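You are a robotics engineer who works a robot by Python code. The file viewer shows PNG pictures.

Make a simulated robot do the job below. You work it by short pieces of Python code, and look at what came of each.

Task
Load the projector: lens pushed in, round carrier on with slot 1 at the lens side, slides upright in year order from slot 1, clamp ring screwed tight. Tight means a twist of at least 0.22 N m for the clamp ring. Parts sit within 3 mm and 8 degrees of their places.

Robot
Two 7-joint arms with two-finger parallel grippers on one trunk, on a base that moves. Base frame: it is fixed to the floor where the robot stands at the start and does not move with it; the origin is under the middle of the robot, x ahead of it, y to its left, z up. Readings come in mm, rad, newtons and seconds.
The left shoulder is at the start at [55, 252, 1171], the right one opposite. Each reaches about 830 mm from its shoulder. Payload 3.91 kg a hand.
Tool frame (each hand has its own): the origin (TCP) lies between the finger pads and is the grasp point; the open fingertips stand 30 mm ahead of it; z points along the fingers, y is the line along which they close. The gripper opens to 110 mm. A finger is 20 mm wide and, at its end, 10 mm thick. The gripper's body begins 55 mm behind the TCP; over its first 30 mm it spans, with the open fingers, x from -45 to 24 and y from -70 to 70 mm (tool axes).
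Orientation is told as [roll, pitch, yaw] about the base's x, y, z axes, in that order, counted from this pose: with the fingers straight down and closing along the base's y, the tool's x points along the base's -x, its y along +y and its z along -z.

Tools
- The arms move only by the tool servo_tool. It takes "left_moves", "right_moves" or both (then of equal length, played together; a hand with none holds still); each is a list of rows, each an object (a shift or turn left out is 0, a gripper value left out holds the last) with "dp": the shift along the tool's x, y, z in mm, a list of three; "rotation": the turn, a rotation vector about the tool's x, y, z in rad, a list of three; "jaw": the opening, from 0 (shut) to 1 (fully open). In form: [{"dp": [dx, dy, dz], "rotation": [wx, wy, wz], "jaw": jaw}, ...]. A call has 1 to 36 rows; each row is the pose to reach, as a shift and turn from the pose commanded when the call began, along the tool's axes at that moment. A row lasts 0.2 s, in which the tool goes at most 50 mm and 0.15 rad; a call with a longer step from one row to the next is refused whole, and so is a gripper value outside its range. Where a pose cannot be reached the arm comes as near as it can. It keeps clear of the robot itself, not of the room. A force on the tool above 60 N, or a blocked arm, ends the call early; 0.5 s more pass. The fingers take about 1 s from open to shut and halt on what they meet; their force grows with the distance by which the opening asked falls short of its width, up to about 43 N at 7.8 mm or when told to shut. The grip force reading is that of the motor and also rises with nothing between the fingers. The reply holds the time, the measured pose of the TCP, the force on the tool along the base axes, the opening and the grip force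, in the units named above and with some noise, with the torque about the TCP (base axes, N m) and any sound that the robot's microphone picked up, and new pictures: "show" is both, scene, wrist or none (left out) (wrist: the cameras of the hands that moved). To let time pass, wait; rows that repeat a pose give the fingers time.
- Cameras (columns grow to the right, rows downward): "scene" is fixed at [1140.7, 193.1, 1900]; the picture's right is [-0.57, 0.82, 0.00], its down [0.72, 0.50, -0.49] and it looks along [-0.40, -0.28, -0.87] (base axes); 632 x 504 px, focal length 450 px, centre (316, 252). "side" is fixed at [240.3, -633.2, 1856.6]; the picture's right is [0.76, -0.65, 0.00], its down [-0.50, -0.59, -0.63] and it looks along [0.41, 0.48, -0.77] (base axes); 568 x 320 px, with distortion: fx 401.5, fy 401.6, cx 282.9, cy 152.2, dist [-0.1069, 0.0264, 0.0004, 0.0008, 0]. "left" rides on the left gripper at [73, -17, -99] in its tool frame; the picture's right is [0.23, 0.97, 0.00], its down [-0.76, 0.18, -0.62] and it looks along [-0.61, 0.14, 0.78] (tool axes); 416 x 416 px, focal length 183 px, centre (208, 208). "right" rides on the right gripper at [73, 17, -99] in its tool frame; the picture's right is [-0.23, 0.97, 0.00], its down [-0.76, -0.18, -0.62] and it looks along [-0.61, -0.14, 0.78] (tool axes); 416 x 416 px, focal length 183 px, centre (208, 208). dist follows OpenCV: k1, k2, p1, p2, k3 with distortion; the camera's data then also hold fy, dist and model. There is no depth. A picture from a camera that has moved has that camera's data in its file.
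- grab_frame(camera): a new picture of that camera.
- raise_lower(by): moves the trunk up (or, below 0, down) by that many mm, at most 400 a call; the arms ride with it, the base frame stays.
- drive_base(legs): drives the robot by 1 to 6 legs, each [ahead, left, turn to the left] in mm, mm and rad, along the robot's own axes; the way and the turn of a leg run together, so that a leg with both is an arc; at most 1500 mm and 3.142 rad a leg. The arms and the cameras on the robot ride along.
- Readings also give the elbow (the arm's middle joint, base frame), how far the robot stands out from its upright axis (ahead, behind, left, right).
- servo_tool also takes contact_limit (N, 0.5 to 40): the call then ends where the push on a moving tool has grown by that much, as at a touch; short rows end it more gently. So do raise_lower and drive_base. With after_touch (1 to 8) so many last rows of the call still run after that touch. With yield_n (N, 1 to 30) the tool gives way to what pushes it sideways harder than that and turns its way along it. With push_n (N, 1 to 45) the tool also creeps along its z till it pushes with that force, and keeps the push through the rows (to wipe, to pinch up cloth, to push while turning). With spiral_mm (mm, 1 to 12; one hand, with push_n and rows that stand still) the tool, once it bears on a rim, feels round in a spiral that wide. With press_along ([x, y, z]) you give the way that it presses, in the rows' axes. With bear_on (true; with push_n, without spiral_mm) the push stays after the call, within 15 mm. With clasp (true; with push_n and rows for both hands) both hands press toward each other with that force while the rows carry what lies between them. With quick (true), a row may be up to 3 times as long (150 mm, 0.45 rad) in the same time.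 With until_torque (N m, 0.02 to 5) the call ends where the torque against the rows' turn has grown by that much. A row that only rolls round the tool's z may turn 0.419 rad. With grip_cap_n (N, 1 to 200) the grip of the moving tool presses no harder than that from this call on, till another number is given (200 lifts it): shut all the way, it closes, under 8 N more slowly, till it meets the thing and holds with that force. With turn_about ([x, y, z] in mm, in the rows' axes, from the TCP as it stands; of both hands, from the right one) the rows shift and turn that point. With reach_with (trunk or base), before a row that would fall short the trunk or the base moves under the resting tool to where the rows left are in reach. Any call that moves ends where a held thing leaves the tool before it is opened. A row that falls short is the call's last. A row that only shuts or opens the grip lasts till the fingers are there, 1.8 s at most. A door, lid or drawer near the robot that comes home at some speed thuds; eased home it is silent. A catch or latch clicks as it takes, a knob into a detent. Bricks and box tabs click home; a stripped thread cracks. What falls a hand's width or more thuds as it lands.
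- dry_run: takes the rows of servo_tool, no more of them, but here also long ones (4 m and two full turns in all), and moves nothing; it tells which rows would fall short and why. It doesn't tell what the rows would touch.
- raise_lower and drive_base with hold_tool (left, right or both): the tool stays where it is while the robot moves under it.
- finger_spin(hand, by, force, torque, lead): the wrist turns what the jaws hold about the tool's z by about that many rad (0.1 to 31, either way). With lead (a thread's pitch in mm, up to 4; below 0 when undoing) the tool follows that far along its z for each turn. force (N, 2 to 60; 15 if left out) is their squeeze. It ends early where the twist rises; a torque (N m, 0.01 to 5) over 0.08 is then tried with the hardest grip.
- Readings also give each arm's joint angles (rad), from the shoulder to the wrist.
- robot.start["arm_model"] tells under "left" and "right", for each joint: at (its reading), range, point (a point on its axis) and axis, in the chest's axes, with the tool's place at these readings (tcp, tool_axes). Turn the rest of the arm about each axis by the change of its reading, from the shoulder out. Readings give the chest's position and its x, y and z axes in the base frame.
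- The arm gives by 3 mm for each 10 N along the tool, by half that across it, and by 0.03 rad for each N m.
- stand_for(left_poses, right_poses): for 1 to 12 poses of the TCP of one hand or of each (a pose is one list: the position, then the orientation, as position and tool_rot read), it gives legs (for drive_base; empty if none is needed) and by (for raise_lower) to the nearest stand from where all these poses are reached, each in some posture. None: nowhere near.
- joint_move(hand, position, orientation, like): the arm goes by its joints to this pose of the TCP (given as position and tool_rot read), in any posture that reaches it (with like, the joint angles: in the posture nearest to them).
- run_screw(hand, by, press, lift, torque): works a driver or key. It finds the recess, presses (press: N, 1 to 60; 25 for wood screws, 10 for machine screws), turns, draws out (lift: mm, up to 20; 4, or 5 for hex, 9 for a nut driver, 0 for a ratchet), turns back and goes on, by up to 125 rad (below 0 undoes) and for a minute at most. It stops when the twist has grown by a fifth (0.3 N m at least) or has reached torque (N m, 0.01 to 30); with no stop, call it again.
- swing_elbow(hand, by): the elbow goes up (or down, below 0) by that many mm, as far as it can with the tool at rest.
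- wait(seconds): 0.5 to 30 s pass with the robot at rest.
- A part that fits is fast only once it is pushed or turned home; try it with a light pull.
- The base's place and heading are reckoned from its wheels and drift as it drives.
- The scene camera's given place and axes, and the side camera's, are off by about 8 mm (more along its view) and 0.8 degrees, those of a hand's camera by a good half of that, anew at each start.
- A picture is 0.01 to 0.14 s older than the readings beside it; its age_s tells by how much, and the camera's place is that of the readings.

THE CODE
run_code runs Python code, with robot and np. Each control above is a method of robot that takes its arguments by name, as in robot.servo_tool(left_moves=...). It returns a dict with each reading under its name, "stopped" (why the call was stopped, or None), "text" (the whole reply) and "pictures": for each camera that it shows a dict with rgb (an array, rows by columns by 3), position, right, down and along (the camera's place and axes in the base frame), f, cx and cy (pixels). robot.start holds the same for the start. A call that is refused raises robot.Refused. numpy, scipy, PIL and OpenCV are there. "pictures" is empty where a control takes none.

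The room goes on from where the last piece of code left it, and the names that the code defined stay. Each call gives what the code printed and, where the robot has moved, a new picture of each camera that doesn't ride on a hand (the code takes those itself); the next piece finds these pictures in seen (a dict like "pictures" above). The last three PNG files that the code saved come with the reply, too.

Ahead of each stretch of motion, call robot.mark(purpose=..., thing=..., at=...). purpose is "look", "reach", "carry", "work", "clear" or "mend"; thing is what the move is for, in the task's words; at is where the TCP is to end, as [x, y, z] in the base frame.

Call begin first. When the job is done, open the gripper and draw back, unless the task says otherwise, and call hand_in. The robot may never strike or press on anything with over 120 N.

Request:
begin()

```text
The code runs in /workdir/runs/start0.
time_s: 0.0
left_position: [406.8, 145.7, 1143.1]
left_tool_rot: [0.002, 0.0, 0.002]
left_wrist_force: [-0.4, -0.5, 0.1]
left_moment: [0.0, -0.02, -0.04]
left_gripper_width: 110.1
left_grasp_force: 0.1
left_joint angles: [2.187, 0.644, -1.306, 1.979, 1.89, -1.854, 1.405]
left_elbow: [329.7, 430.7, 1238.0]
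right_position: [270.0, -128.7, 1216.2]
right_tool_rot: [0.002, 0.0, 0.001]
right_wrist_force: [-0.1, 0.8, 0.3]
right_moment: [0.01, -0.01, 0.0]
right_gripper_width: 109.9
right_grasp_force: 0.0
right_joint angles: [2.21, 0.492, -0.915, 2.21, -0.892, 2.011, -1.196]
right_elbow: [347.6, -388.2, 1259.2]
trunk travel left (down, up): [-431.0, 83.0]
robot x, y, heading: [-0.6, -1.0, -0.0]
stands out: [452.0, 280.0, 498.0, 464.0]
chest position: [37.0, 0.7, 1177.8]
chest axes: [[0.9184, 0.0, -0.3958], [0.0, 1.0, 0.0], [0.3958, 0.0, 0.9184]]
at 0 s; pictures: scene, side
```

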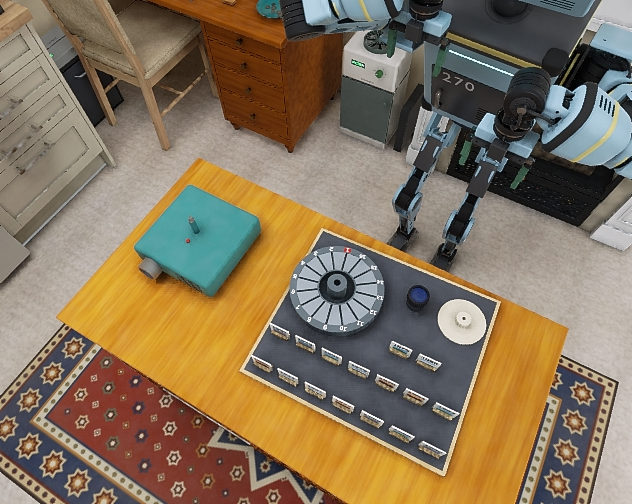

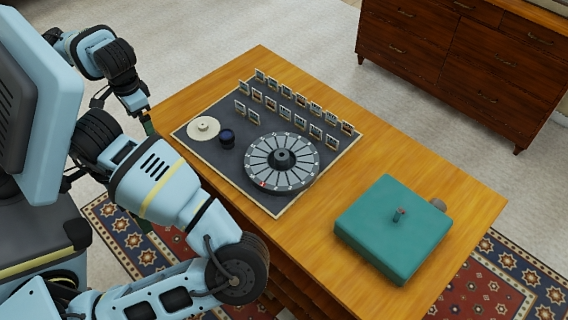

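```python
from PIL import Image
import cv2, json
print(robot.start.keys())
print(robot.start['arm_model'])
P={}
for c in ['scene','side','left','right']:
    r=robot.grab_frame(camera=c)
    P[c]=r['pictures'][c]
    print(c,{k:v for k,v in P[c].items() if k!='rgb'})
def up(p,box,s,name):
    im=Image.fromarray(p['rgb'] if isinstance(p,dict) else p).crop(box)
    im=im.resize((im.width*s,im.height*s),Image.BICUBIC); im.save(name)
up(P['scene'],(230,220,510,480),4,'a.png')
up(P['left'],(0,0,416,416),2,'b.png')
up(P['right'],(0,0,416,416),2,'c.png')
```

```text
dict_keys(['stopped', 'text', 'time_s', 'left_position', 'left_tool_rot', 'left_wrist_force', 'left_moment', 'left_gripper_width', 'left_grasp_force', 'left_joint angles', 'left_elbow', 'right_position', 'right_tool_rot', 'right_wrist_force', 'right_moment', 'right_gripper_width', 'right_grasp_force', 'right_joint angles', 'right_elbow', 'trunk travel left (down, up)', 'robot x, y, heading', 'stands out', 'chest position', 'chest axes', 'pictures', 'arm_model'])
{'left': {'at': [2.18655, 0.6442, -1.3062, 1.97903, 1.89037, -1.85319, 1.40464], 'range': [[-1.15192, 2.96706], [-0.40143, 2.56563], [-2.56563, 2.56563], [0.03491, 2.51327], [-2.86234, 2.86234], [-2.00713, 2.00713], [-3.00197, 3.00197]], 'point': [[20.0, 182.0, 0.0], [20.0, 252.0, 0.0], [85.2, 312.0, 46.1], [246.9, 428.7, 170.1], [272.3, 343.0, 220.8], [279.9, 145.2, 287.7], [301.7, 145.2, 237.2]], 'axis': [[0.0, -1.0, 0.0], [-0.5776, 0.0, 0.8163], [-0.6527, -0.6006, -0.4618], [0.6857, -0.2091, -0.6972], [-0.0366, 0.9467, -0.32], [-0.9056, -0.1668, -0.3901], [-0.3957, 0.0007, 0.9184]], 'slides': [False, False, False, False, False, False, False], 'tcp': [355.1, 145.1, 113.2], 'tool_axes': [[-0.9184, -0.0014, -0.3957], [-0.001, 1.0, -0.0012], [0.3957, -0.0007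, -0.9184]]}, 'right': {'at': [2.21011, 0.49306, -0.91403, 2.20994, -0.89204, 2.00992, -1.19642], 'range': [[-1.15192, 2.96706], [-0.40143, 2.56563], [-2.56563, 2.56563], [0.03491, 2.51327], [-2.86234, 2.86234], [-2.00713, 2.00713], [-3.00197, 3.00197]], 'point': [[20.0, -182.0, 0.0], [20.0, -252.0, 0.0], [90.6, -299.3, 52.5], [253.4, -388.6, 196.3], [222.8, -304.7, 247.2], [124.1, -128.7, 301.4], [145.9, -128.7, 250.9]], 'axis': [[0.0, -1.0, 0.0], [0.5966, 0.0, -0.8025], [0.707, -0.4733, 0.5256], [-0.7044, -0.5378, 0.4632], [-0.4726, 0.8423, 0.2593], [-0.8545, -0.3658, -0.3689], [0.3963, 0.0002, -0.9181]], 'slides': [False, False, False, False, False, False, False], 'tcp': [199.4, -128.7, 127.0], 'tool_axes': [[-0.9181, -0.0001, -0.3963], [-0.0002, 1.0, 0.0002], [0.3963, 0.0002, -0.9181]]}}
scene {'position': array([1140.7,  193.1, 1900. ]), 'right': array([-0.5672,  0.8236,  0.    ]), 'down': array([ 0.7201,  0.4959, -0.4854]), 'along': array([-0.3998, -0.2753, -0.8743]), 'f': 450.0, 'cx': 316.0, 'cy': 252.0, 'age_s': 0.04}
side {'position': array([ 240.3, -633.2, 1856.6]), 'right': array([ 0.7622, -0.6474,  0.    ]), 'down': array([-0.5009, -0.5897, -0.6335]), 'along': array([ 0.4101,  0.4829, -0.7737]), 'f': 401.5, 'cx': 282.9, 'cy': 152.2, 'fy': 401.6, 'dist': array([-0.1069,  0.0264,  0.0004,  0.0008,  0.    ]), 'model': 'radial', 'age_s': 0.046}
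left {'position': array([ 334.2,  128.7, 1241.3]), 'right': array([-0.2293,  0.9733, -0.0012]), 'down': array([0.7613, 0.1801, 0.6229]), 'along': array([ 0.6066,  0.1419, -0.7823]), 'f': 183.2, 'cx': 208.0, 'cy': 208.0, 'age_s': 0.027}
right {'position': array([ 195.4, -111.3, 1314.4]), 'right': array([0.2263, 0.9741, 0.001 ]), 'down': array([ 0.7614, -0.1775,  0.6236]), 'along': array([ 0.6076, -0.1403, -0.7817]), 'f': 183.2, 'cx': 208.0, 'cy': 208.0, 'age_s': 0.053}
at 0 s; pictures: a.png, b.png, c.png
```

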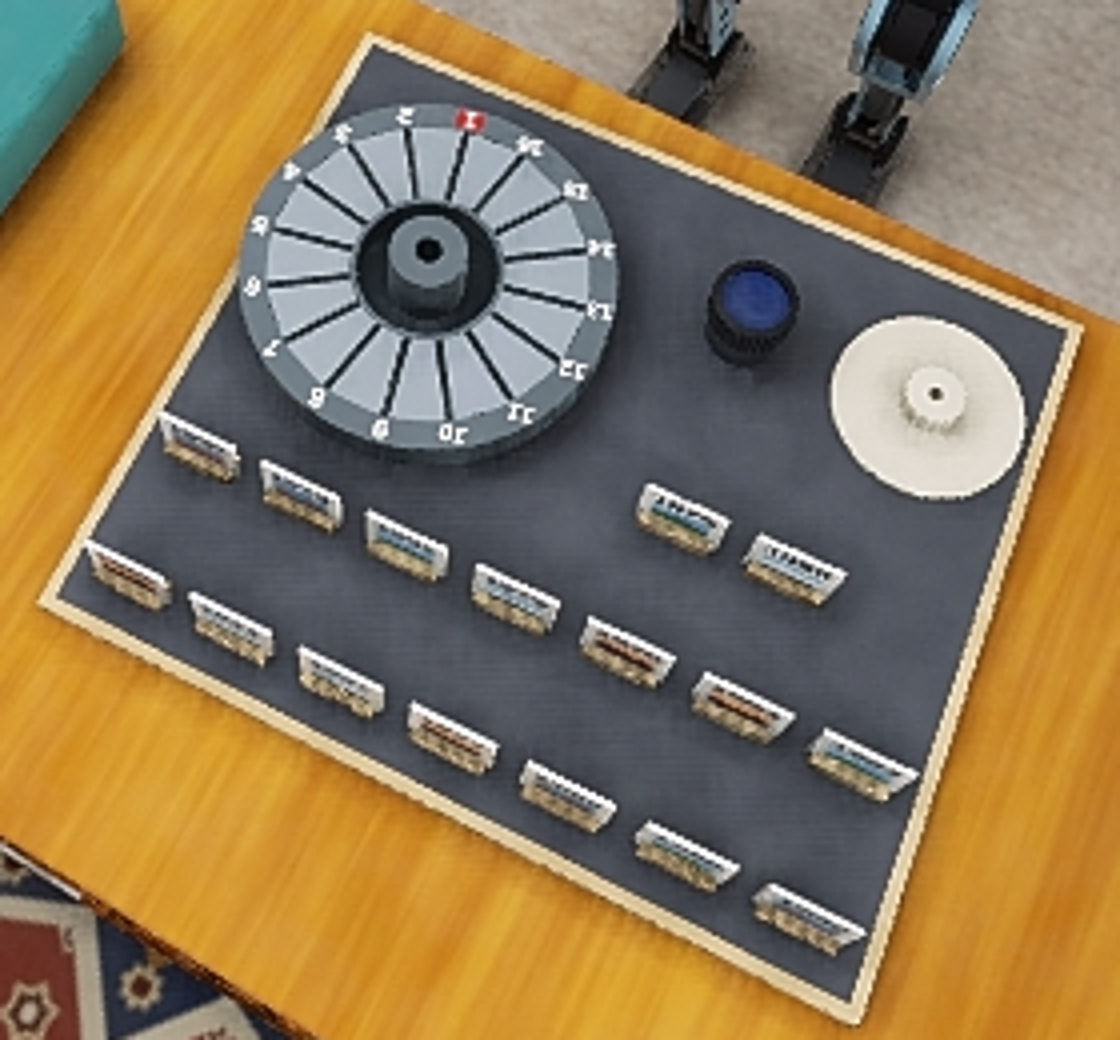

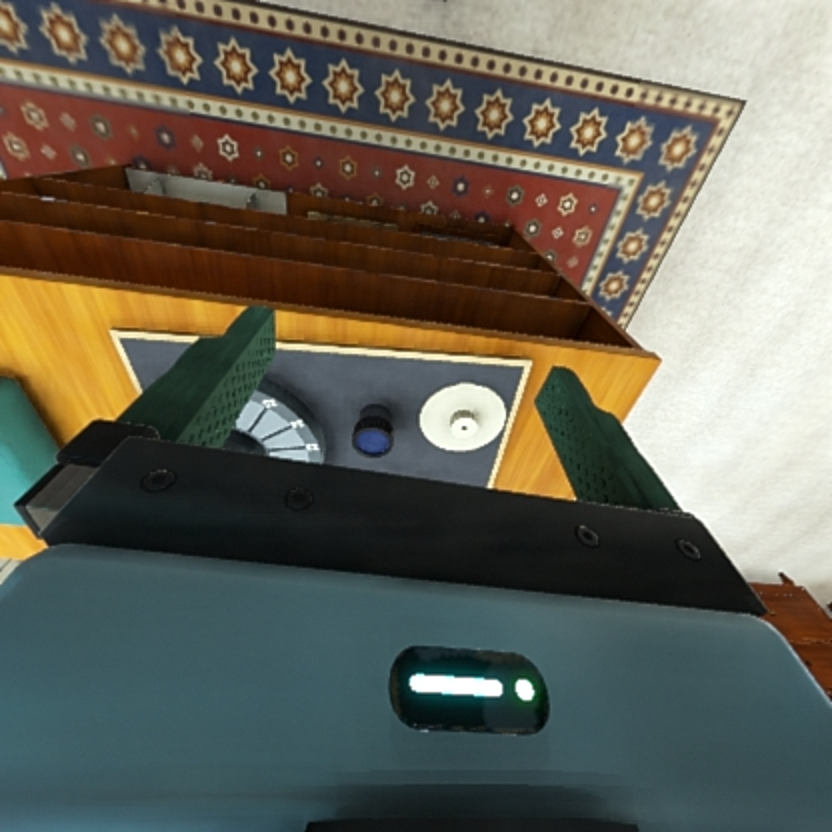

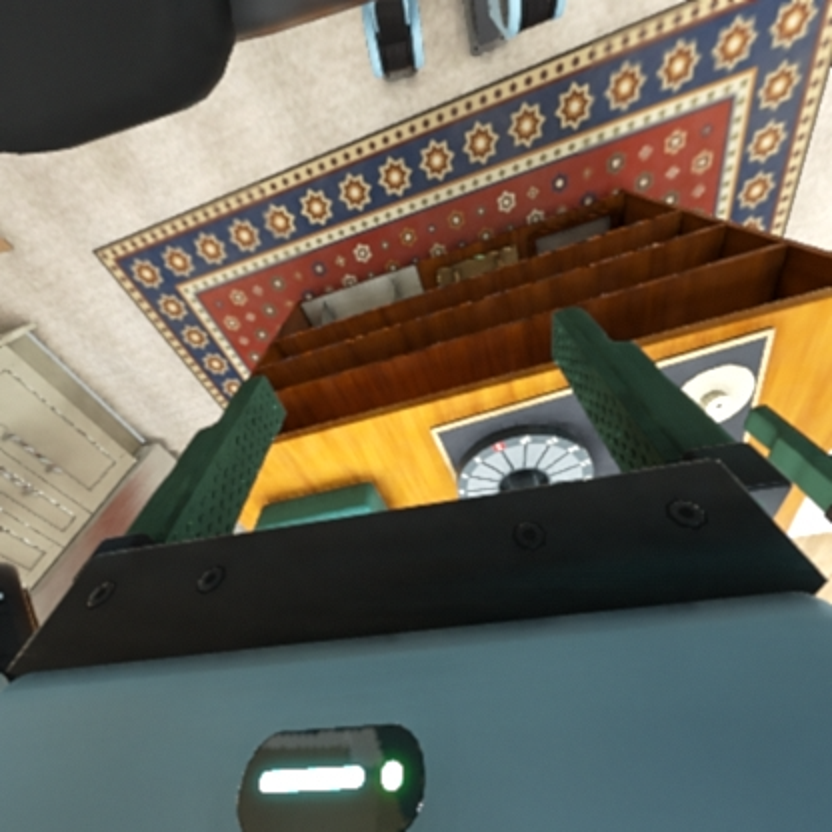

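```python
# average several frames to reduce noise
def avg(c,n=8):
    fs=[robot.grab_frame(camera=c)['pictures'][c] for _ in range(n)]
    p=dict(fs[-1]); p['rgb']=np.mean([f['rgb'].astype(float) for f in fs],0).round().astype(np.uint8); return p
S0=avg('scene'); D0=avg('side')
up(S0,(120,170,280,310),7,'a.png')
up(D0,(160,55,380,230),5,'b.png')
up(D0,(320,160,470,300),7,'c.png')
print(robot.grab_frame(camera='side')['text'])
```

```text
taken
at 0 s; pictures: a.png, b.png, c.png
```

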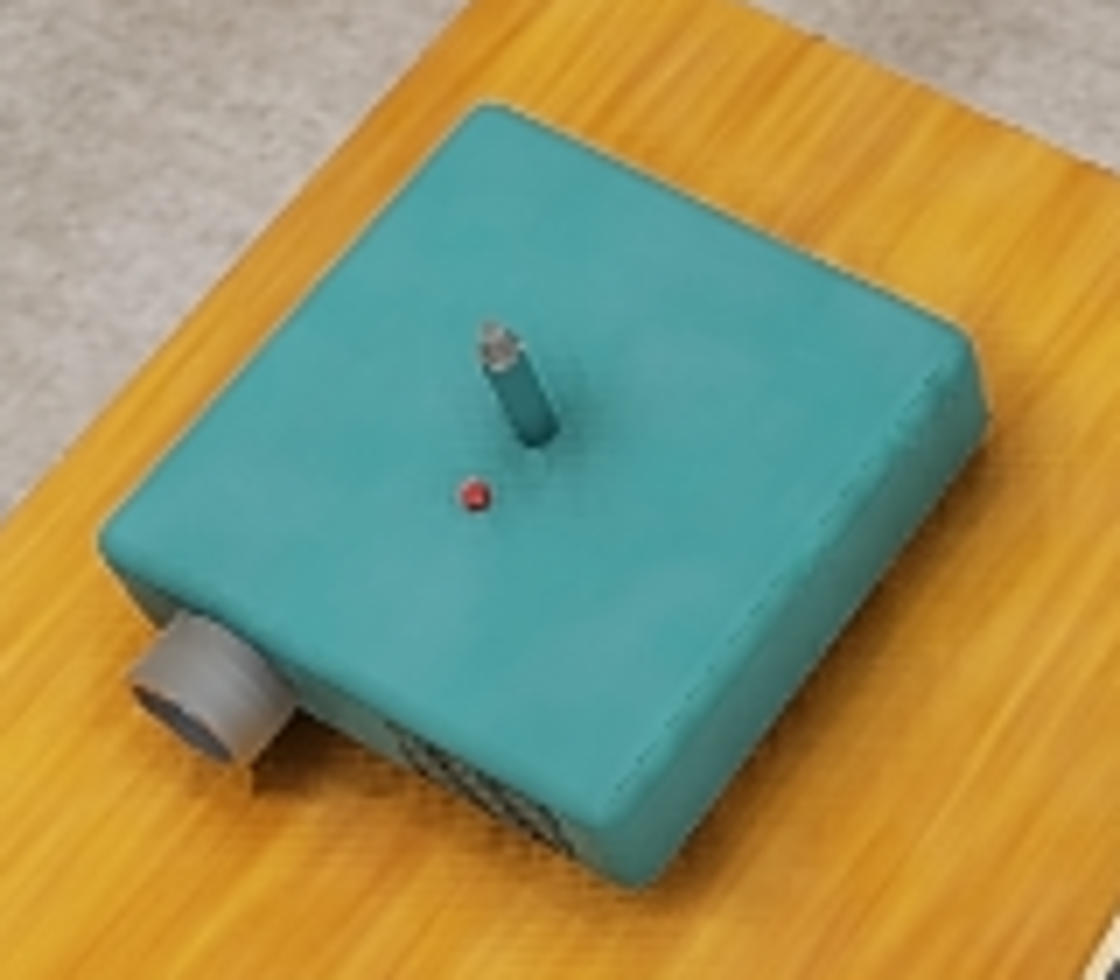

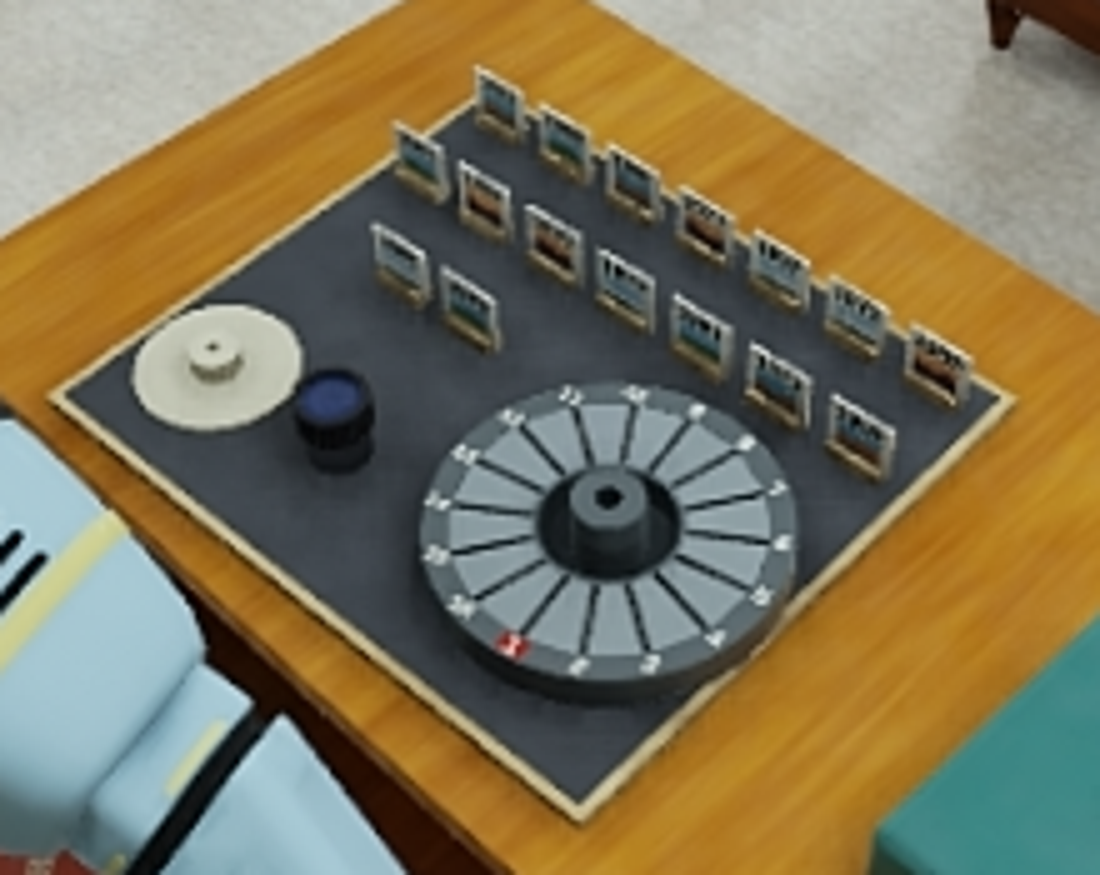

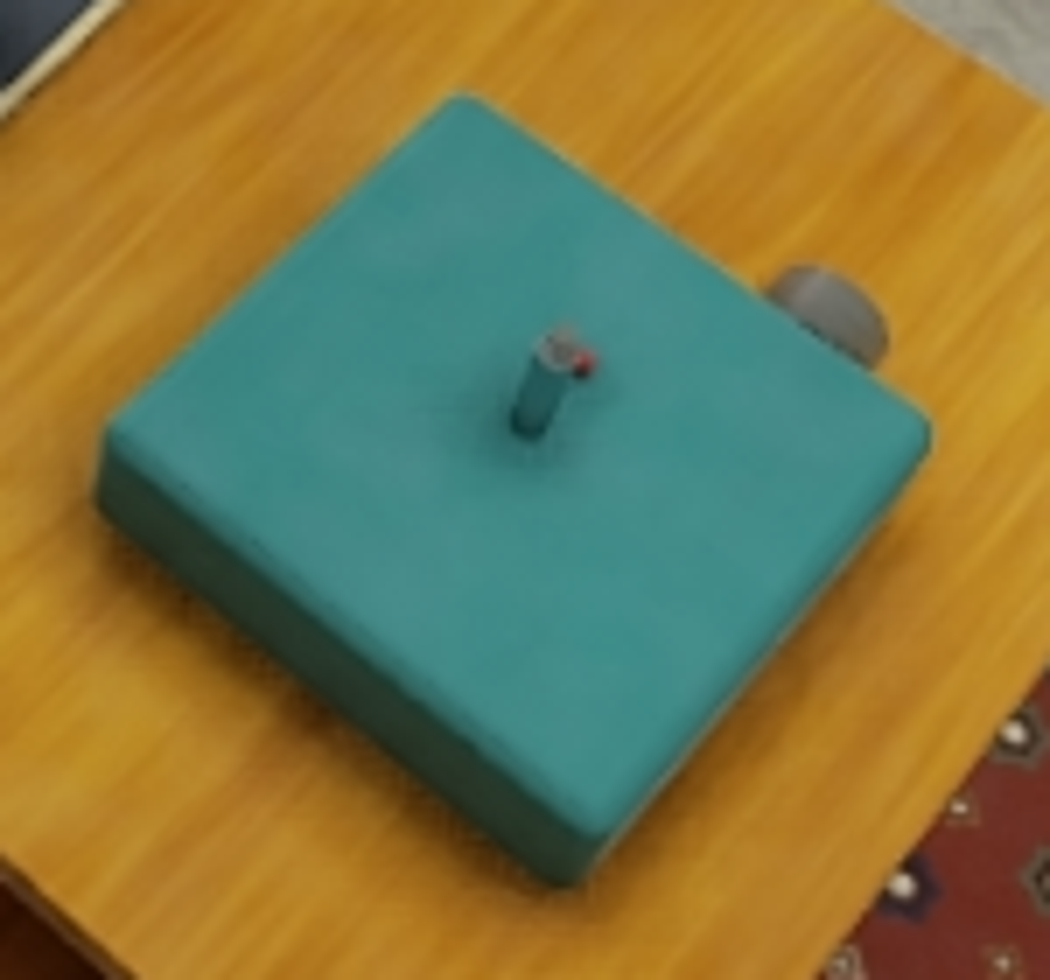

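```python
from scipy.spatial.transform import Rotation as Rot
from scipy.optimize import least_squares
def ray(p,u,v):
    if 'dist' in p:
        K=np.array([[p['f'],0,p['cx']],[0,p['fy'],p['cy']],[0,0,1]])
        x,y=cv2.undistortPoints(np.array([[[u,v]]],float),K,np.array(p['dist']))[0,0]
    else: x,y=(u-p['cx'])/p['f'],(v-p['cy'])/p['f']
    d=x*np.array(p['right'])+y*np.array(p['down'])+np.array(p['along'])
    return np.array(p['position'],float),d/np.linalg.norm(d)
def proj(p,X):
    X=np.atleast_2d(X)-np.array(p['position'])
    z=X@p['along']; x=X@p['right']/z; y=X@p['down']/z
    if 'dist' in p:
        k1,k2,p1,p2,k3=p['dist']; r2=x*x+y*y; s=1+k1*r2+k2*r2*r2
        x,y=x*s+2*p1*x*y+p2*(r2+2*x*x),y*s+p1*(r2+2*y*y)+2*p2*x*y
    return np.stack([p['cx']+p['f']*x,p['cy']+p.get('fy',p['f'])*y],-1)
def tri(*obs):
    A=np.zeros((3,3));b=np.zeros(3);rs=[]
    for p,u,v in obs:
        o,d=ray(p,u,v);M=np.eye(3)-np.outer(d,d);A+=M;b+=M@o;rs.append((o,M))
    X=np.linalg.solve(A,b)
    return X.round(1),[round(float(np.linalg.norm(M@(X-o))),1) for o,M in rs]
def onz(p,u,v,z):
    o,d=ray(p,u,v); return o+d*(z-o[2])/d[2]
# pixel from zoomed crop (continuous coordinates; pixel i covers i..i+1)
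sA=lambda x,y:(S0,230+x/4,220+y/4)
sB=lambda x,y:(S0,120+x/7,170+y/7)
dA=lambda x,y:(D0,160+x/5,55+y/5)
dB=lambda x,y:(D0,320+x/7,160+y/7)
L0=P['left'];R0=P['right']
lA=lambda x,y:(L0,x/2,y/2); rA=lambda x,y:(R0,x/2,y/2)
pts={'tray nr':[sA(369,33),dA(581,822),lA(111,329),rA(431,429)],
'tray nl':[sA(1084,326),dA(48,397),lA(531,360),rA(774,327)],
'tray fr':[sA(38,603),dA(1017,399)],
'hub':[sA(428,250),dA(608,497)],
'slot1':[sA(470,121),dA(513,646),rA(501,446)],
'lens top':[sA(755,297),dA(333,396),lA(373,441)],
'ring hole':[sA(935,393),dA(213,347),lA(464,427),rA(718,403)],
'pin':[sB(476,493),dB(585,360)],
'spindle top':[sB(492,328),dB(566,335)],
'spindle base':[sB(538,430),dB(528,423)],
'slot9':[sA(380,430),dA(697,411)],
'slot5':[sA(260,224),dA(762,597)],
'slot13':[sA(600,311),dA(466,454)],
}
for k,v in pts.items(): print(k,tri(*v), tri(*v[:2])[0])
```

```text
tray nr (array([ 594.2, -174.2,  846.4]), [9.9, 8.2, 2.2, 3.4]) [ 594.1 -173.2  846.9]
tray nl (array([522.7, 318.7, 846. ]), [12.3, 13.7, 0.8, 3.3]) [525.1 317.3 850.2]
tray fr (array([1027.3, -113.8,  844.4]), [9.3, 9.3]) [1027.3 -113.8  844.4]
hub (array([731.9, -35.9, 903.6]), [8.1, 8.1]) [731.9 -35.9 903.6]
slot1 (array([628.6, -69.5, 877.3]), [8.0, 8.8, 1.0]) [628.9 -70.  878.1]
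lens top (array([649.3, 144.3, 903.4]), [9.3, 11.5, 3.1]) [650.  142.  906.4]
ring hole (array([626.4, 261.7, 868.4]), [9.9, 12.3, 1.1, 3.6]) [628.3 259.4 873.2]
pin (array([ 850.7, -412.4,  912.4]), [7.9, 7.9]) [ 850.7 -412.4  912.4]
spindle top (array([ 814.8, -415.6,  973.5]), [6.7, 6.7]) [ 814.8 -415.6  973.5]
spindle base (array([ 815.6, -414.8,  906.9]), [7.4, 7.4]) [ 815.6 -414.8  906.9]
slot9 (array([835.9,  -1.4, 876.8]), [8.8, 8.8]) [835.9  -1.4 876.8]
slot5 (array([ 765.7, -139.4,  877.3]), [8.3, 8.3]) [ 765.7 -139.4  877.3]
slot13 (array([697.8,  67.1, 879. ]), [9.9, 9.9]) [697.8  67.1 879. ]
at 0 s; pictures: none, as the robot has not moved
```

```python
up(S0,(0,0,632,504),2,'a.png'); up(D0,(0,0,568,320),2,'b.png')
up(S0,(370,20,600,290),4,'c.png')
for z in [840]:
    for n,(u,v) in dict(nr=(199,158),fr=(57,317),nl=(569,329),far=(346,503),lft=(524,503)).items(): print(n,onz(S0,u,v,z).round())
print(onz(D0,261,44,840),onz(D0,507,199,840))
```

```text
nr [ 588. -620.  840.]
fr [1175. -568.  840.]
nl [481. 495. 840.]
far [1107.  245.  840.]
lft [900. 547. 840.]
[1092.42522106  513.90813256  840.        ] [1184.60536759 -587.19870901  840.        ]
at 0 s; pictures: a.png, b.png, c.png
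```

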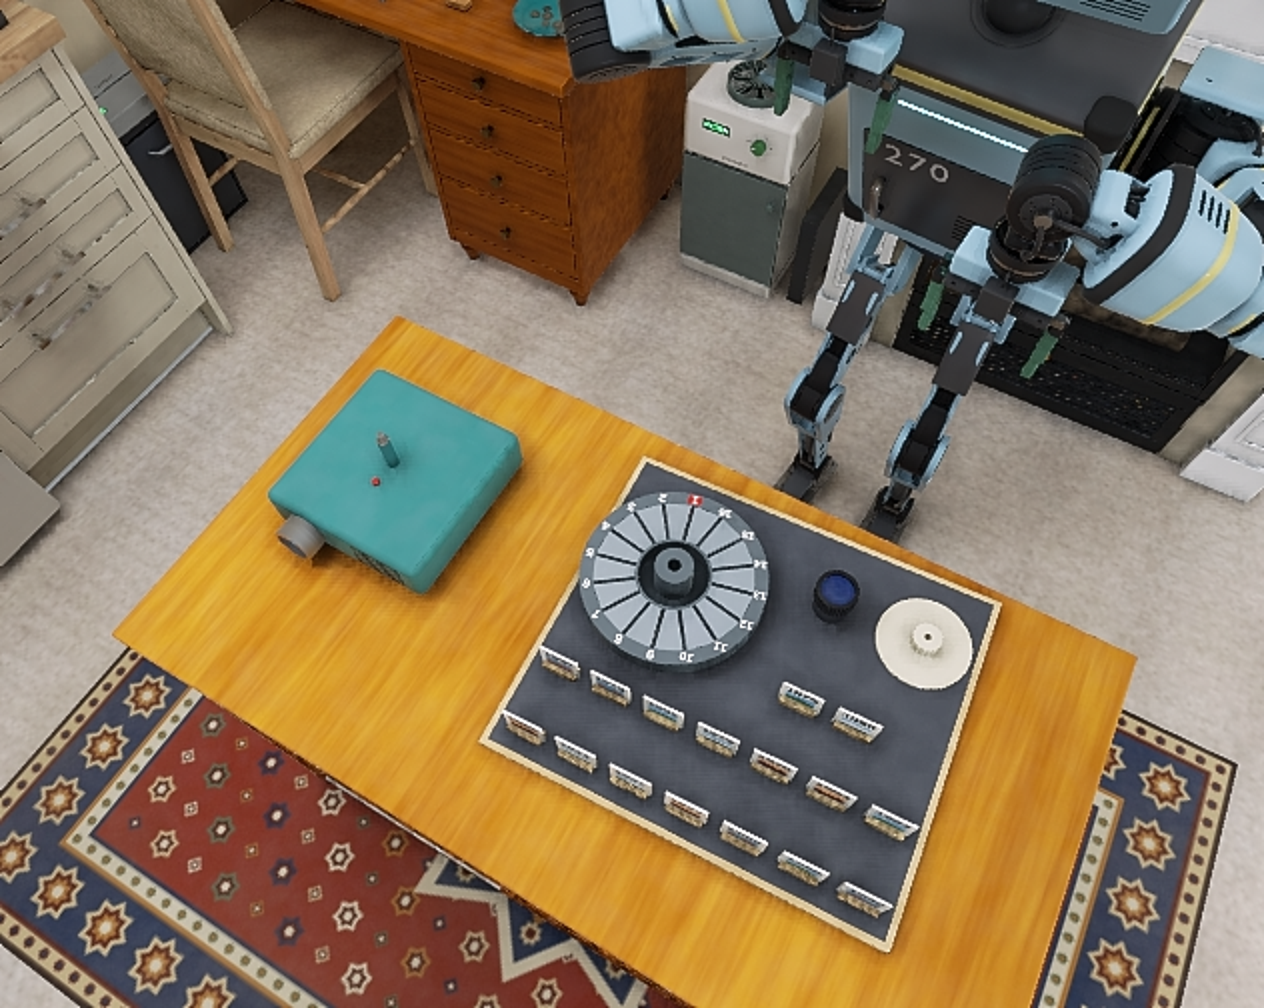

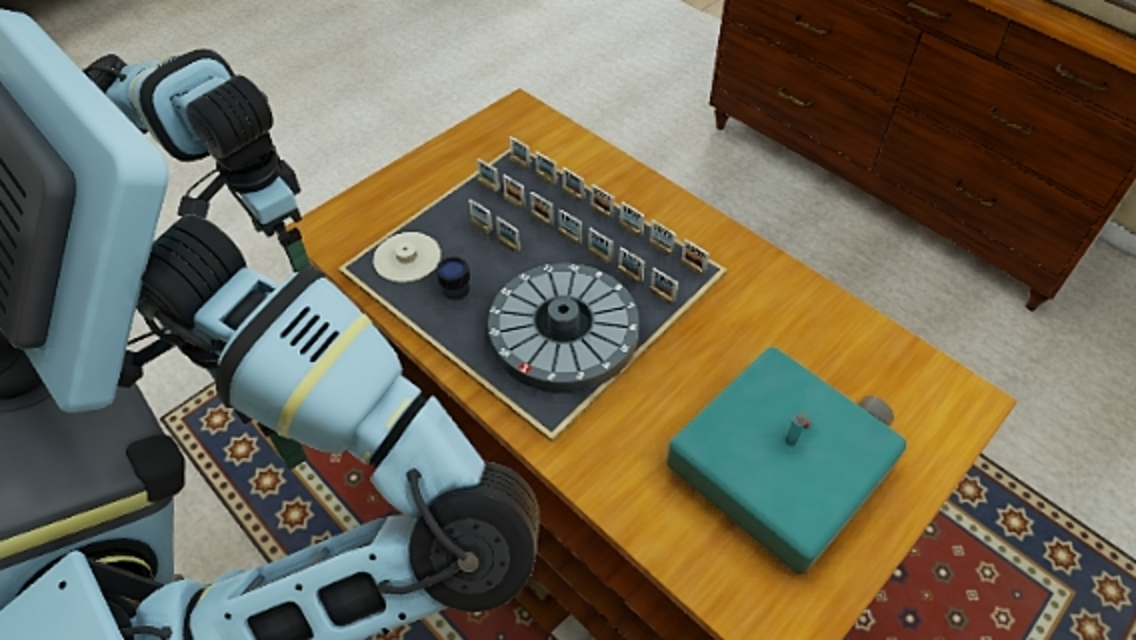

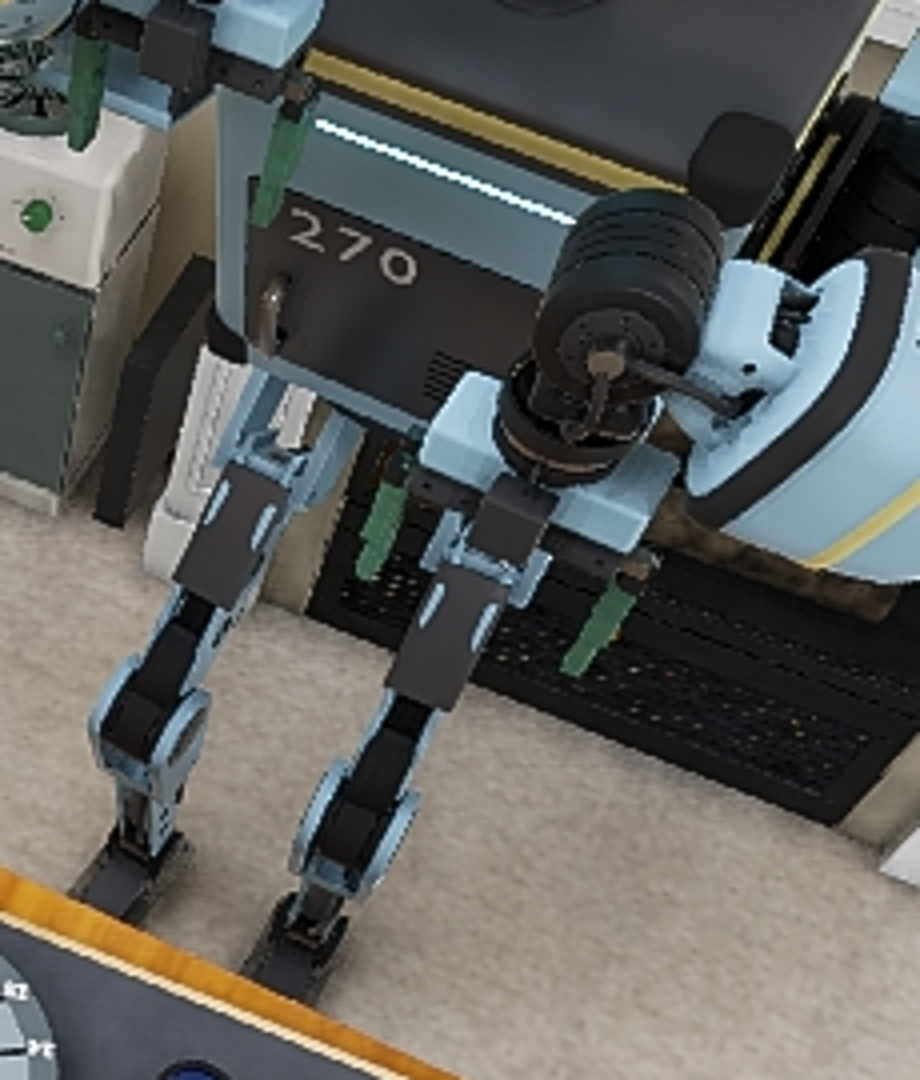

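```python
AM=robot.start['arm_model']
R0m=np.diag([-1.,1,-1])
def Rof(rpy): return Rot.from_euler('xyz',rpy).as_matrix()@R0m
def rpyof(R): return Rot.from_matrix(R@R0m).as_euler('xyz')
def fk_chest(h,q,full=False):
    m=AM[h];R=np.eye(3);t=np.zeros(3);pts=[];axs=[]
    for i in range(7):
        a=np.array(m['axis'][i]);a=a/np.linalg.norm(a);p=np.array(m['point'][i])
        pts.append(R@p+t);axs.append(R@a)
        Ri=Rot.from_rotvec(a*(q[i]-m['at'][i])).as_matrix()
        t=R@(p-Ri@p)+t;R=R@Ri
    T=R@np.array(m['tcp'])+t; RR=R@np.array(m['tool_axes']).T
    return (T,RR,np.array(pts),np.array(axs)) if full else (T,RR)
st=robot.start
C=np.array(st['chest axes']).T; c0=np.array(st['chest position'])
for h in ['left','right']:
    T,R=fk_chest(h,st[h+'_joint angles']); print(C@T+c0,rpyof(C@R))
for poses in [[[1020,-450,885,0,0,3.14]],[[940,330,890,0,0,1.7],[815,-483,950,0,0,1.57],[885,-415,950,0,0,0]],[[940,330,890,0,0,1.7],[1020,-450,885,0,0,3.14]],[[600,-200,500,0,0,0]],[[1100,-250,890,0,0,0]]]:
    print(robot.stand_for(right_poses=poses))
# body points
cS=lambda x,y:(S0,370+x/4,20+y/4)
print('ankle',onz(*cS(150,850),60),onz(*cS(315,925),60))
print('toe',onz(*cS(95,905),20),onz(*cS(280,990),20))
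up(R0,(150,0,310,60),6,'a.png')
for n,(x,y) in dict(knee=(125,710),knee2=(340,830),thigh=(205,595),chestlow=(245,345),chesttop=(315,65)).items():
    o,d=ray(*cS(x,y)); print(n,[(o+d*(z-o[2])/d[2]).round() for z in (300,400,500,600,800,900,1000,1100,1200)])
```

```text
[ 407.96826546  145.88014049 1141.43009944] [ 2.80046771e-05 -6.87725955e-04  1.65852306e-03]
[ 270.3776008  -127.96945944 1215.24985361] [-0.00189019 -0.00040301  0.00057711]
{'stopped': None, 'text': 'legs: [[225.0, -375.0, 0.0], [0.0, 0.0, 1.047]]\nby: -100.0', 'legs': [[225.0, -375.0, 0.0], [0.0, 0.0, 1.047]], 'by': -100.0, 'pictures': {}}
{'stopped': None, 'text': 'legs: [[225.0, 0.0, 0.0], [0.0, 0.0, 1.047]]\nby: -100.0', 'legs': [[225.0, 0.0, 0.0], [0.0, 0.0, 1.047]], 'by': -100.0, 'pictures': {}}
{'stopped': None, 'text': 'legs: None\nby: None', 'legs': None, 'by': None, 'pictures': {}}
{'stopped': None, 'text': 'legs: []\nby: -300.0', 'legs': [], 'by': -300.0, 'pictures': {}}
{'stopped': None, 'text': 'legs: [[1050.0, -900.0, 0.0], [0.0, 0.0, 1.571]]\nby: -200.0', 'legs': [[1050.0, -900.0, 0.0], [0.0, 0.0, 1.571]], 'by': -200.0, 'pictures': {}}
ankle [-37.4278054  -85.77616132  60.        ] [-56.46913702 123.23931454  60.        ]
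toe [  42.71114084 -108.65526077   20.        ] [ 19.70487008 127.11903488  20.        ]
knee [array([ -26., -159.,  300.]), array([  47., -137.,  400.]), array([ 120., -115.,  500.]), array([193., -93., 600.]), array([339., -49., 800.]), array([412., -27., 900.]), array([ 485.,   -5., 1000.]), array([ 558.,   17., 1100.]), array([ 630.,   39., 1200.])]
knee2 [array([-18., 103., 300.]), array([ 54., 108., 400.]), array([127., 114., 500.]), array([199., 120., 600.]), array([344., 131., 800.]), array([416., 137., 900.]), array([ 489.,  142., 1000.]), array([ 561.,  148., 1100.]), array([ 634.,  154., 1200.])]
thigh [array([-217., -163.,  300.]), array([-132., -140.,  400.]), array([ -47., -118.,  500.]), array([ 38., -96., 600.]), array([207., -51., 800.]), array([292., -29., 900.]), array([ 377.,   -7., 1000.]), array([ 462.,   15., 1100.]), array([ 547.,   37., 1200.])]
chestlow [array([-596., -309.,  300.]), array([-487., -278.,  400.]), array([-379., -246.,  500.]), array([-270., -215.,  600.]), array([ -53., -152.,  800.]), array([  55., -121.,  900.]), array([ 164.,  -89., 1000.]), array([ 272.,  -58., 1100.]), array([ 381.,  -27., 1200.])]
chesttop [array([-1135.,  -480.,   300.]), array([-992., -438.,  400.]), array([-850., -396.,  500.]), array([-708., -354.,  600.]), array([-424., -270.,  800.]), array([-281., -228.,  900.]), array([-139., -186., 1000.]), array([   3., -144., 1100.]), array([ 145., -102., 1200.])]
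at 0 s; pictures: scene, side, a.png
```

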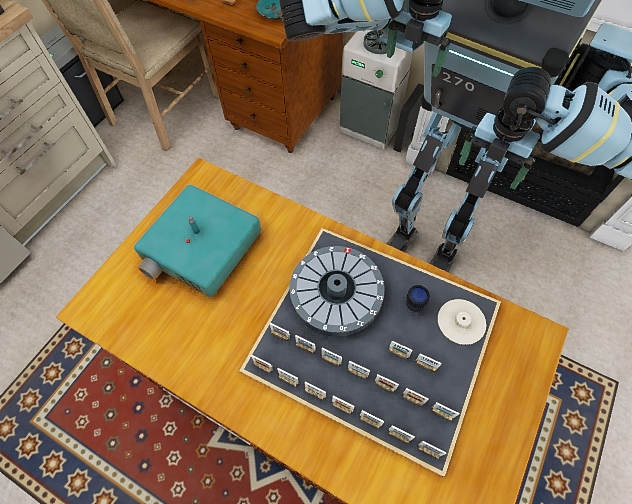

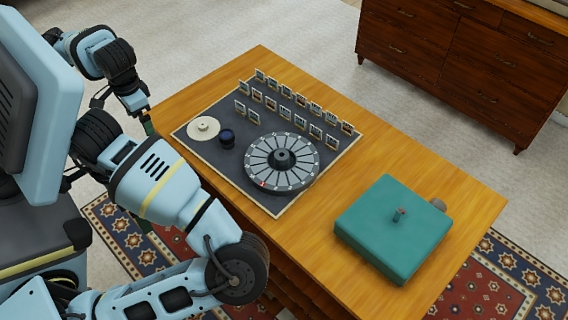

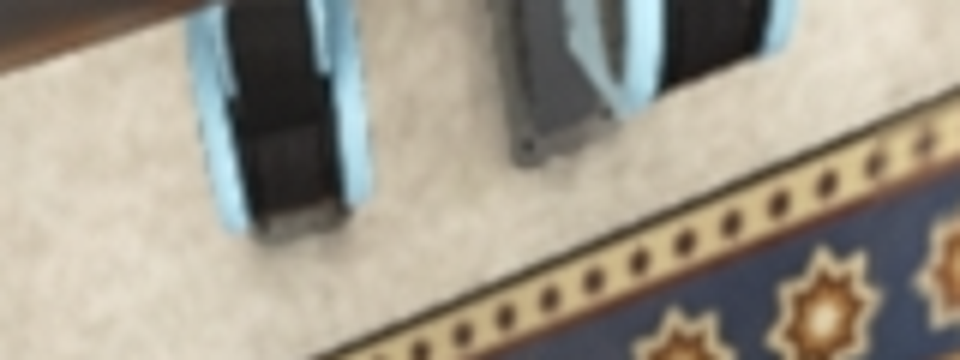

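```python
def upg(p,box,s,name,step=10,marks=None):
    from PIL import ImageDraw
    im=Image.fromarray(p['rgb'] if isinstance(p,dict) else p).crop(box)
    im=im.resize((im.width*s,im.height*s),Image.BICUBIC); d=ImageDraw.Draw(im)
    if marks is not None:
        for m in marks:
            x,y=(m[0]-box[0])*s,(m[1]-box[1])*s
            d.line([x-4,y,x+4,y],fill=(255,0,255)); d.line([x,y-4,x,y+4],fill=(255,0,255))
    if name: im.save(name)
    return im
upg(S0,(235,310,375,430),8,'a.png'); upg(S0,(345,330,485,480),8,'b.png'); upg(D0,(225,60,370,160),8,'c.png')
```

```text
at 0 s; pictures: a.png, b.png, c.png
```

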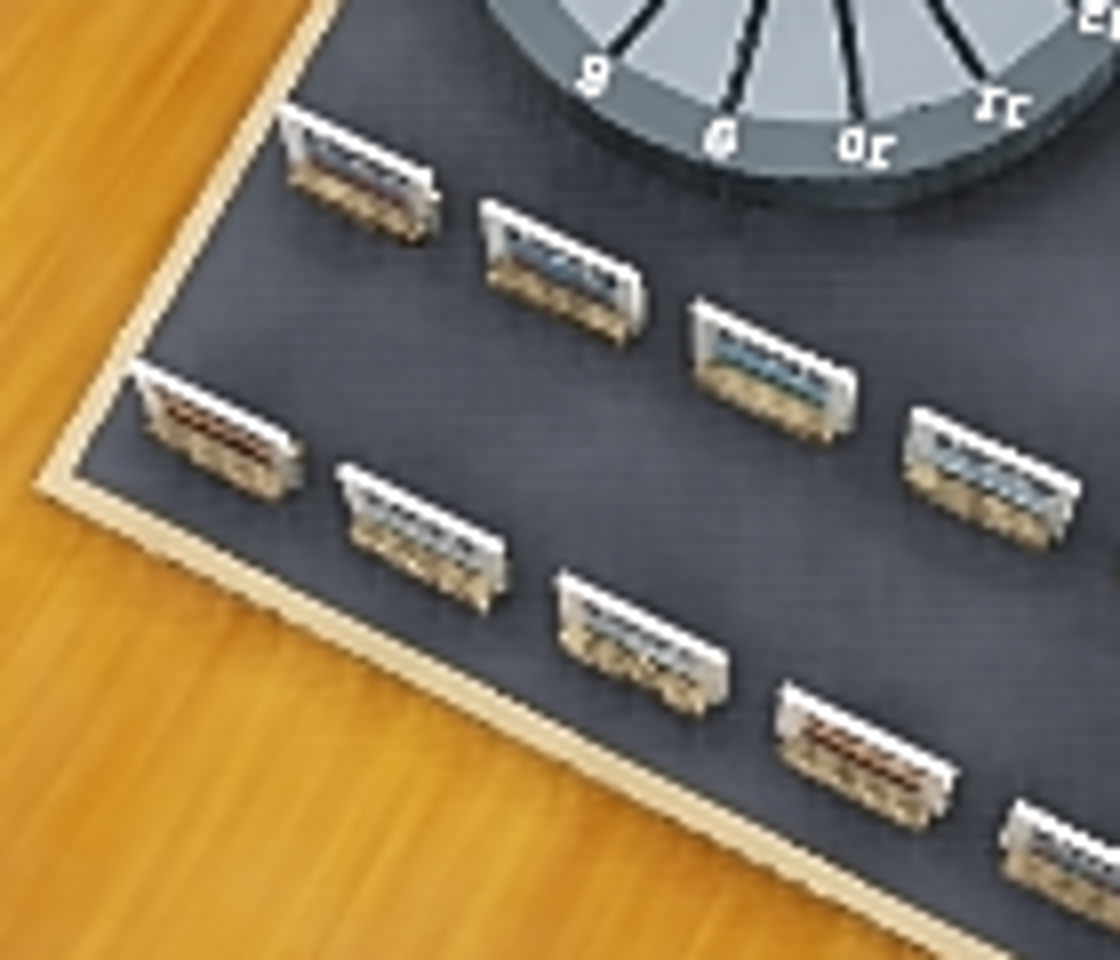

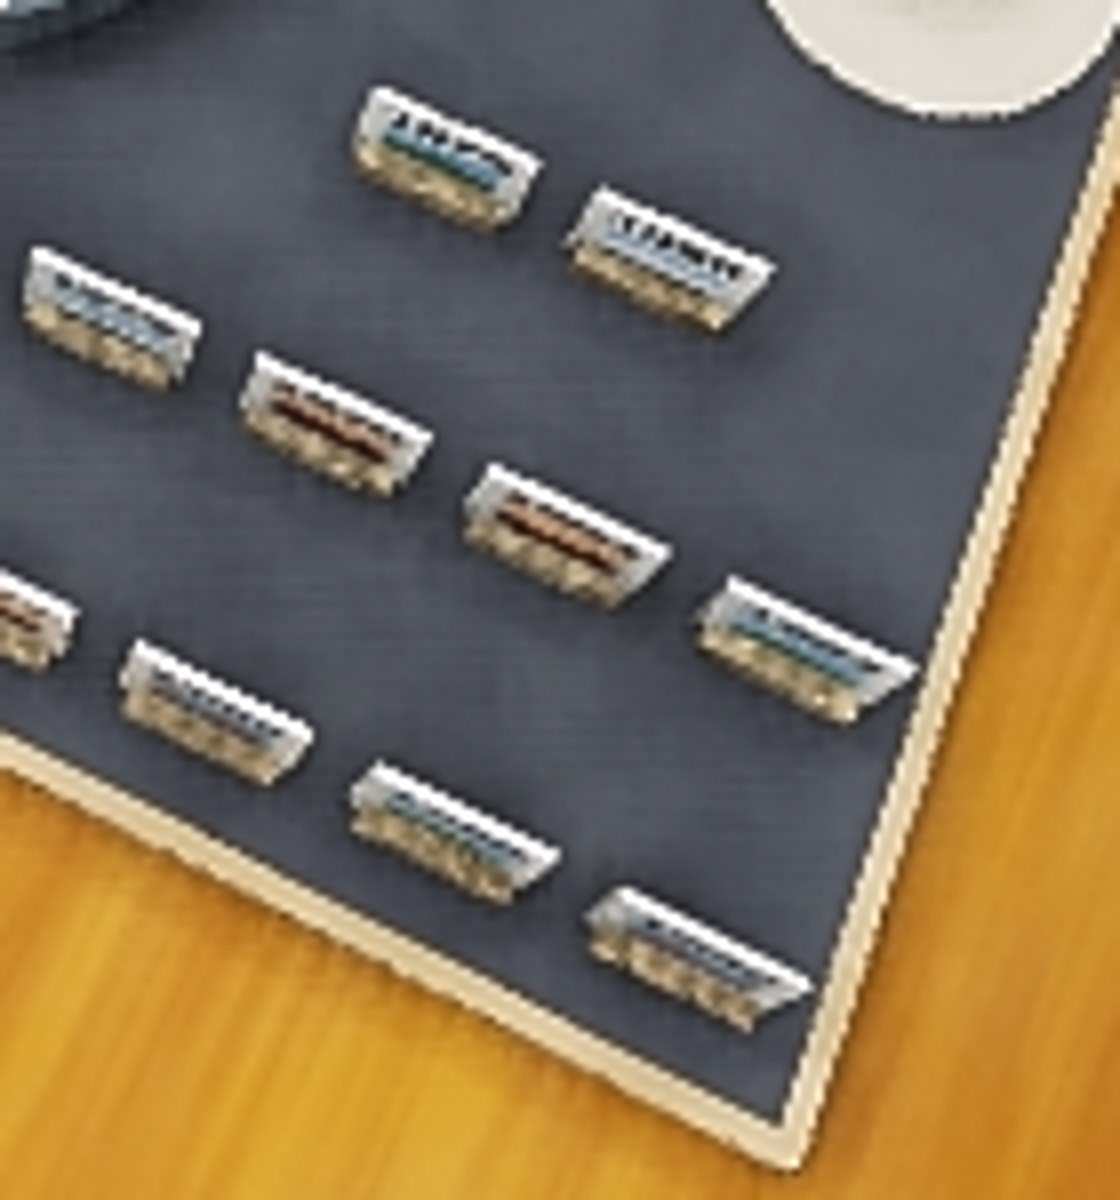

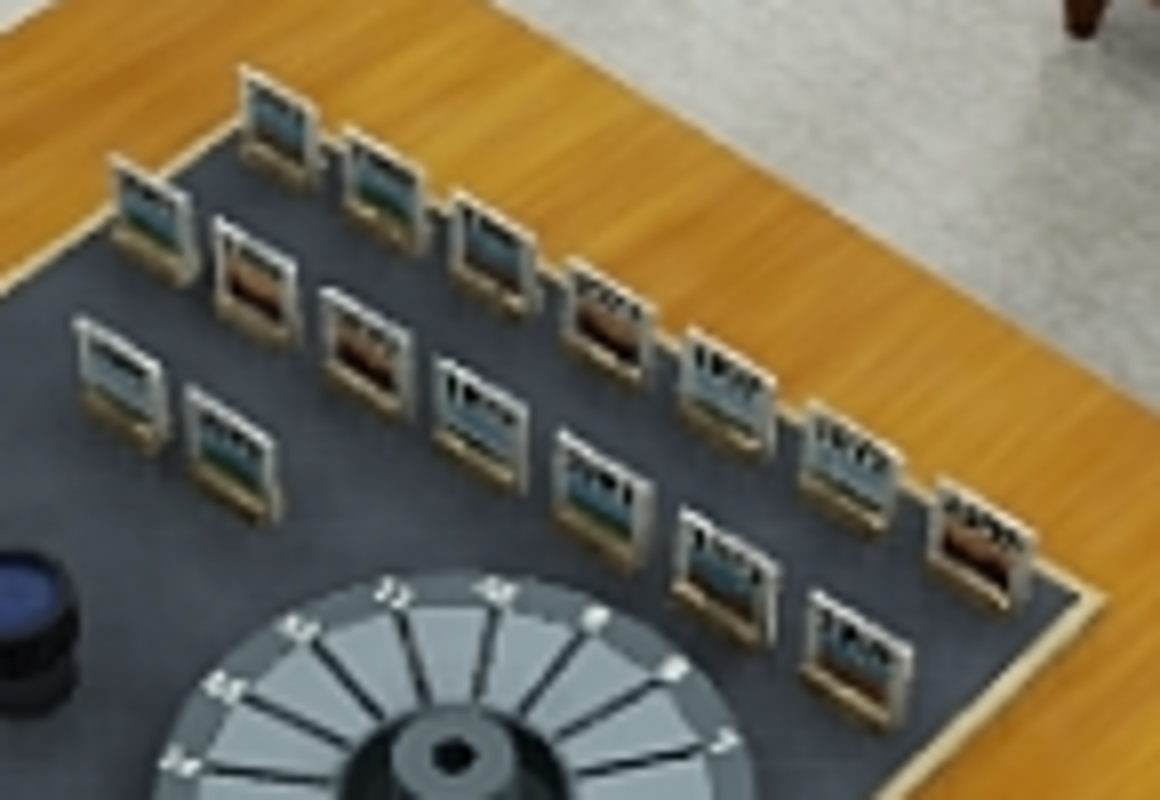

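```python
OB=[] # (camkey, pointname, u, v)
CAM={'S':S0,'D':D0,'L0':L0,'R0':R0}
key={id(v):k for k,v in CAM.items()}
def add(n,*obs):
    for p,u,v in obs: OB.append((key[id(p)],n,u,v))
for k,v in pts.items(): add(k,*v)
a8=lambda x,y:(S0,235+x/8,310+y/8); b8=lambda x,y:(S0,345+x/8,330+y/8); c8=lambda x,y:(D0,225+x/8,60+y/8)
sc=dict(M0=(a8,278,104,436,177),M1=(a8,482,201,640,274),M2=(a8,695,301,856,375),M3=(a8,912,409,1081,487),F0=(a8,133,363,294,441),F1=(a8,339,467,504,544),F2=(a8,558,573,728,656),F3=(a8,782,685,960,772),
N0=(b8,375,89,544,163),N1=(b8,602,189,777,266),M4=(b8,257,355,434,436),M5=(b8,490,466,674,550),M6=(b8,730,579,921,667),F4=(b8,135,643,316,733),F5=(b8,375,764,562,854),F6=(b8,622,889,815,985))
sd=dict(F6=(243,66,316,110),F5=(346,128,423,174),F4=(454,191,536,239),F3=(568,258,653,309),F2=(688,328,776,381),F1=(811,402,903,456),F0=(938,480,1036,535),M6=(111,156,188,201),M5=(218,218,296,267),M4=(325,288,410,337),M3=(440,359,528,410),M2=(560,431,653,486),M1=(683,508,779,565),M0=(813,592,913,651),N1=(77,319,160,368),N0=(190,387,275,440))
for n,(f,a,b,c,d) in sc.items():
    add(n+'R',f(a,b),c8(*sd[n][2:])); add(n+'L',f(c,d),c8(*sd[n][:2]))
add('tab fr',(S0,56.5,317),(D0,508,200)); add('tab nl',(S0,568.5,329.5),lA(661,358))
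FIX={}
for n,h,sg,px in [('t1','right',-1,(80,146)),('t2','right',1,(263,222)),('t3','left',-1,(369,576)),('t4','left',1,(572,672))]:
    FIX[n]=np.array(st[h+'_position'])+[0,60*sg,-29]; add(n,cS(*px))
def adj(p,x):
    q=dict(p);M=Rot.from_rotvec(x[3:6]).as_matrix()
    q['position']=np.array(p['position'])+x[:3]
    for k in ['right','down','along']: q[k]=M@np.array(p[k])
    return q
names=sorted({o[1] for o in OB if o[1] not in FIX}); ck=list(CAM)
X0=np.array([tri(*[(CAM[c],u,v) for c,m,u,v in OB if m==n])[0] for n in names])
def res(x):
    cs={c:adj(CAM[c],x[6*i:6*i+6]) for i,c in enumerate(ck)}
    X=dict(zip(names,x[24:].reshape(-1,3)));X.update(FIX);r=[]
    for c,n,u,v in OB: r+=list((proj(cs[c],X[n])[0]-[u,v])/(0.4 if n not in FIX else 1.0))
    for i,c in enumerate(ck):
        s=1 if c in'SD' else .55
        r+=list(x[6*i:6*i+3]/(6*s))+list(x[6*i+3:6*i+6]/(0.01*s))
    for grp in [[n+e for n in sc for e in 'RL'],['tray nr','tray nl','tray fr'],['slot1','slot5','slot9','slot13'],['tab fr','tab nl']]:
        z=np.array([X[n][2] for n in grp]); r+=list((z-z.mean())/0.3)
    r+=list((X['spindle top']-X['spindle base'])[:2]/0.5)
    return np.array(r)
so=least_squares(res,np.r_[np.zeros(24),X0.ravel()],loss='soft_l1',x_scale='jac')
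print(np.sqrt(np.mean(so.fun**2)));print(so.x[:24].reshape(4,6).round(4))
X=dict(zip(names,so.x[24:].reshape(-1,3)))
S1=adj(S0,so.x[:6]);D1=adj(D0,so.x[6:12])
for n in names:
    if n[:2] not in sc: print(n,X[n].round(1))
SL={}
for n in sorted(sc):
    a,b=X[n+'R'],X[n+'L'];SL[n]=(a+b)/2;print(n,SL[n].round(1),round(np.linalg.norm(b-a),1),round(np.degrees(np.arctan2(-(b-a)[0],(b-a)[1])),1))
```

```text
0.4722296592726782
[[-3.8914e+00  8.2103e+00 -6.2408e+00 -1.3400e-02  1.2000e-03 -5.0000e-04]
 [-2.2061e+00 -1.6021e+00  1.9699e+00  9.7000e-03  4.5000e-03  9.1000e-03]
 [-4.2401e+00 -1.3888e+00  8.1302e+00  7.2000e-03  2.6000e-03 -4.3000e-03]
 [ 3.9720e-01  8.9900e-01  9.3920e-01  8.8000e-03 -2.4000e-03 -5.0000e-04]]
hub [724.7 -32.3 910.8]
lens top [642.1 145.6 911.5]
pin [ 843.2 -406.2  921.5]
ring hole [620.1 261.7 878.3]
slot1 [622.2 -66.2 885.6]
slot13 [690.2  70.2 885.6]
slot5 [ 758.3 -135.2  885.6]
slot9 [828.    2.4 885.5]
spindle base [ 808.1 -409.2  915.9]
spindle top [ 808.  -409.3  981.6]
tab fr [1170.8 -575.2  842.6]
tab nl [485.4 485.2 842.5]
tray fr [1017.4 -108.4  855.4]
tray nl [517.4 318.8 855.5]
tray nr [ 587.2 -170.3  855.4]
F0 [977.4 -67.6 906.9] 50.5 8.8
F1 [967.9  -2.5 907. ] 49.9 9.4
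F2 [957.9  64.1 907. ] 50.3 8.5
F3 [948.2 130.8 907. ] 51.0 8.4
F4 [938.9 197.7 907. ] 50.6 8.2
F5 [929.2 264.2 907. ] 50.3 8.8
F6 [920.2 330.9 907. ] 50.4 8.0
M0 [894.  -80.3 906.9] 50.7 8.9
M1 [884.6 -14.5 907. ] 49.8 9.0
M2 [874.7  51.6 907. ] 49.5 9.2
M3 [865.8 118.8 907. ] 50.0 9.1
M4 [855.8 185.4 907. ] 50.7 9.2
M5 [846.1 252.3 907. ] 50.9 8.8
M6 [836.1 318.9 907. ] 51.4 8.9
N0 [772.9 174.1 907. ] 50.1 9.2
N1 [762.1 240.7 907. ] 50.4 9.3
at 0 s; pictures: none, as the robot has not moved
```

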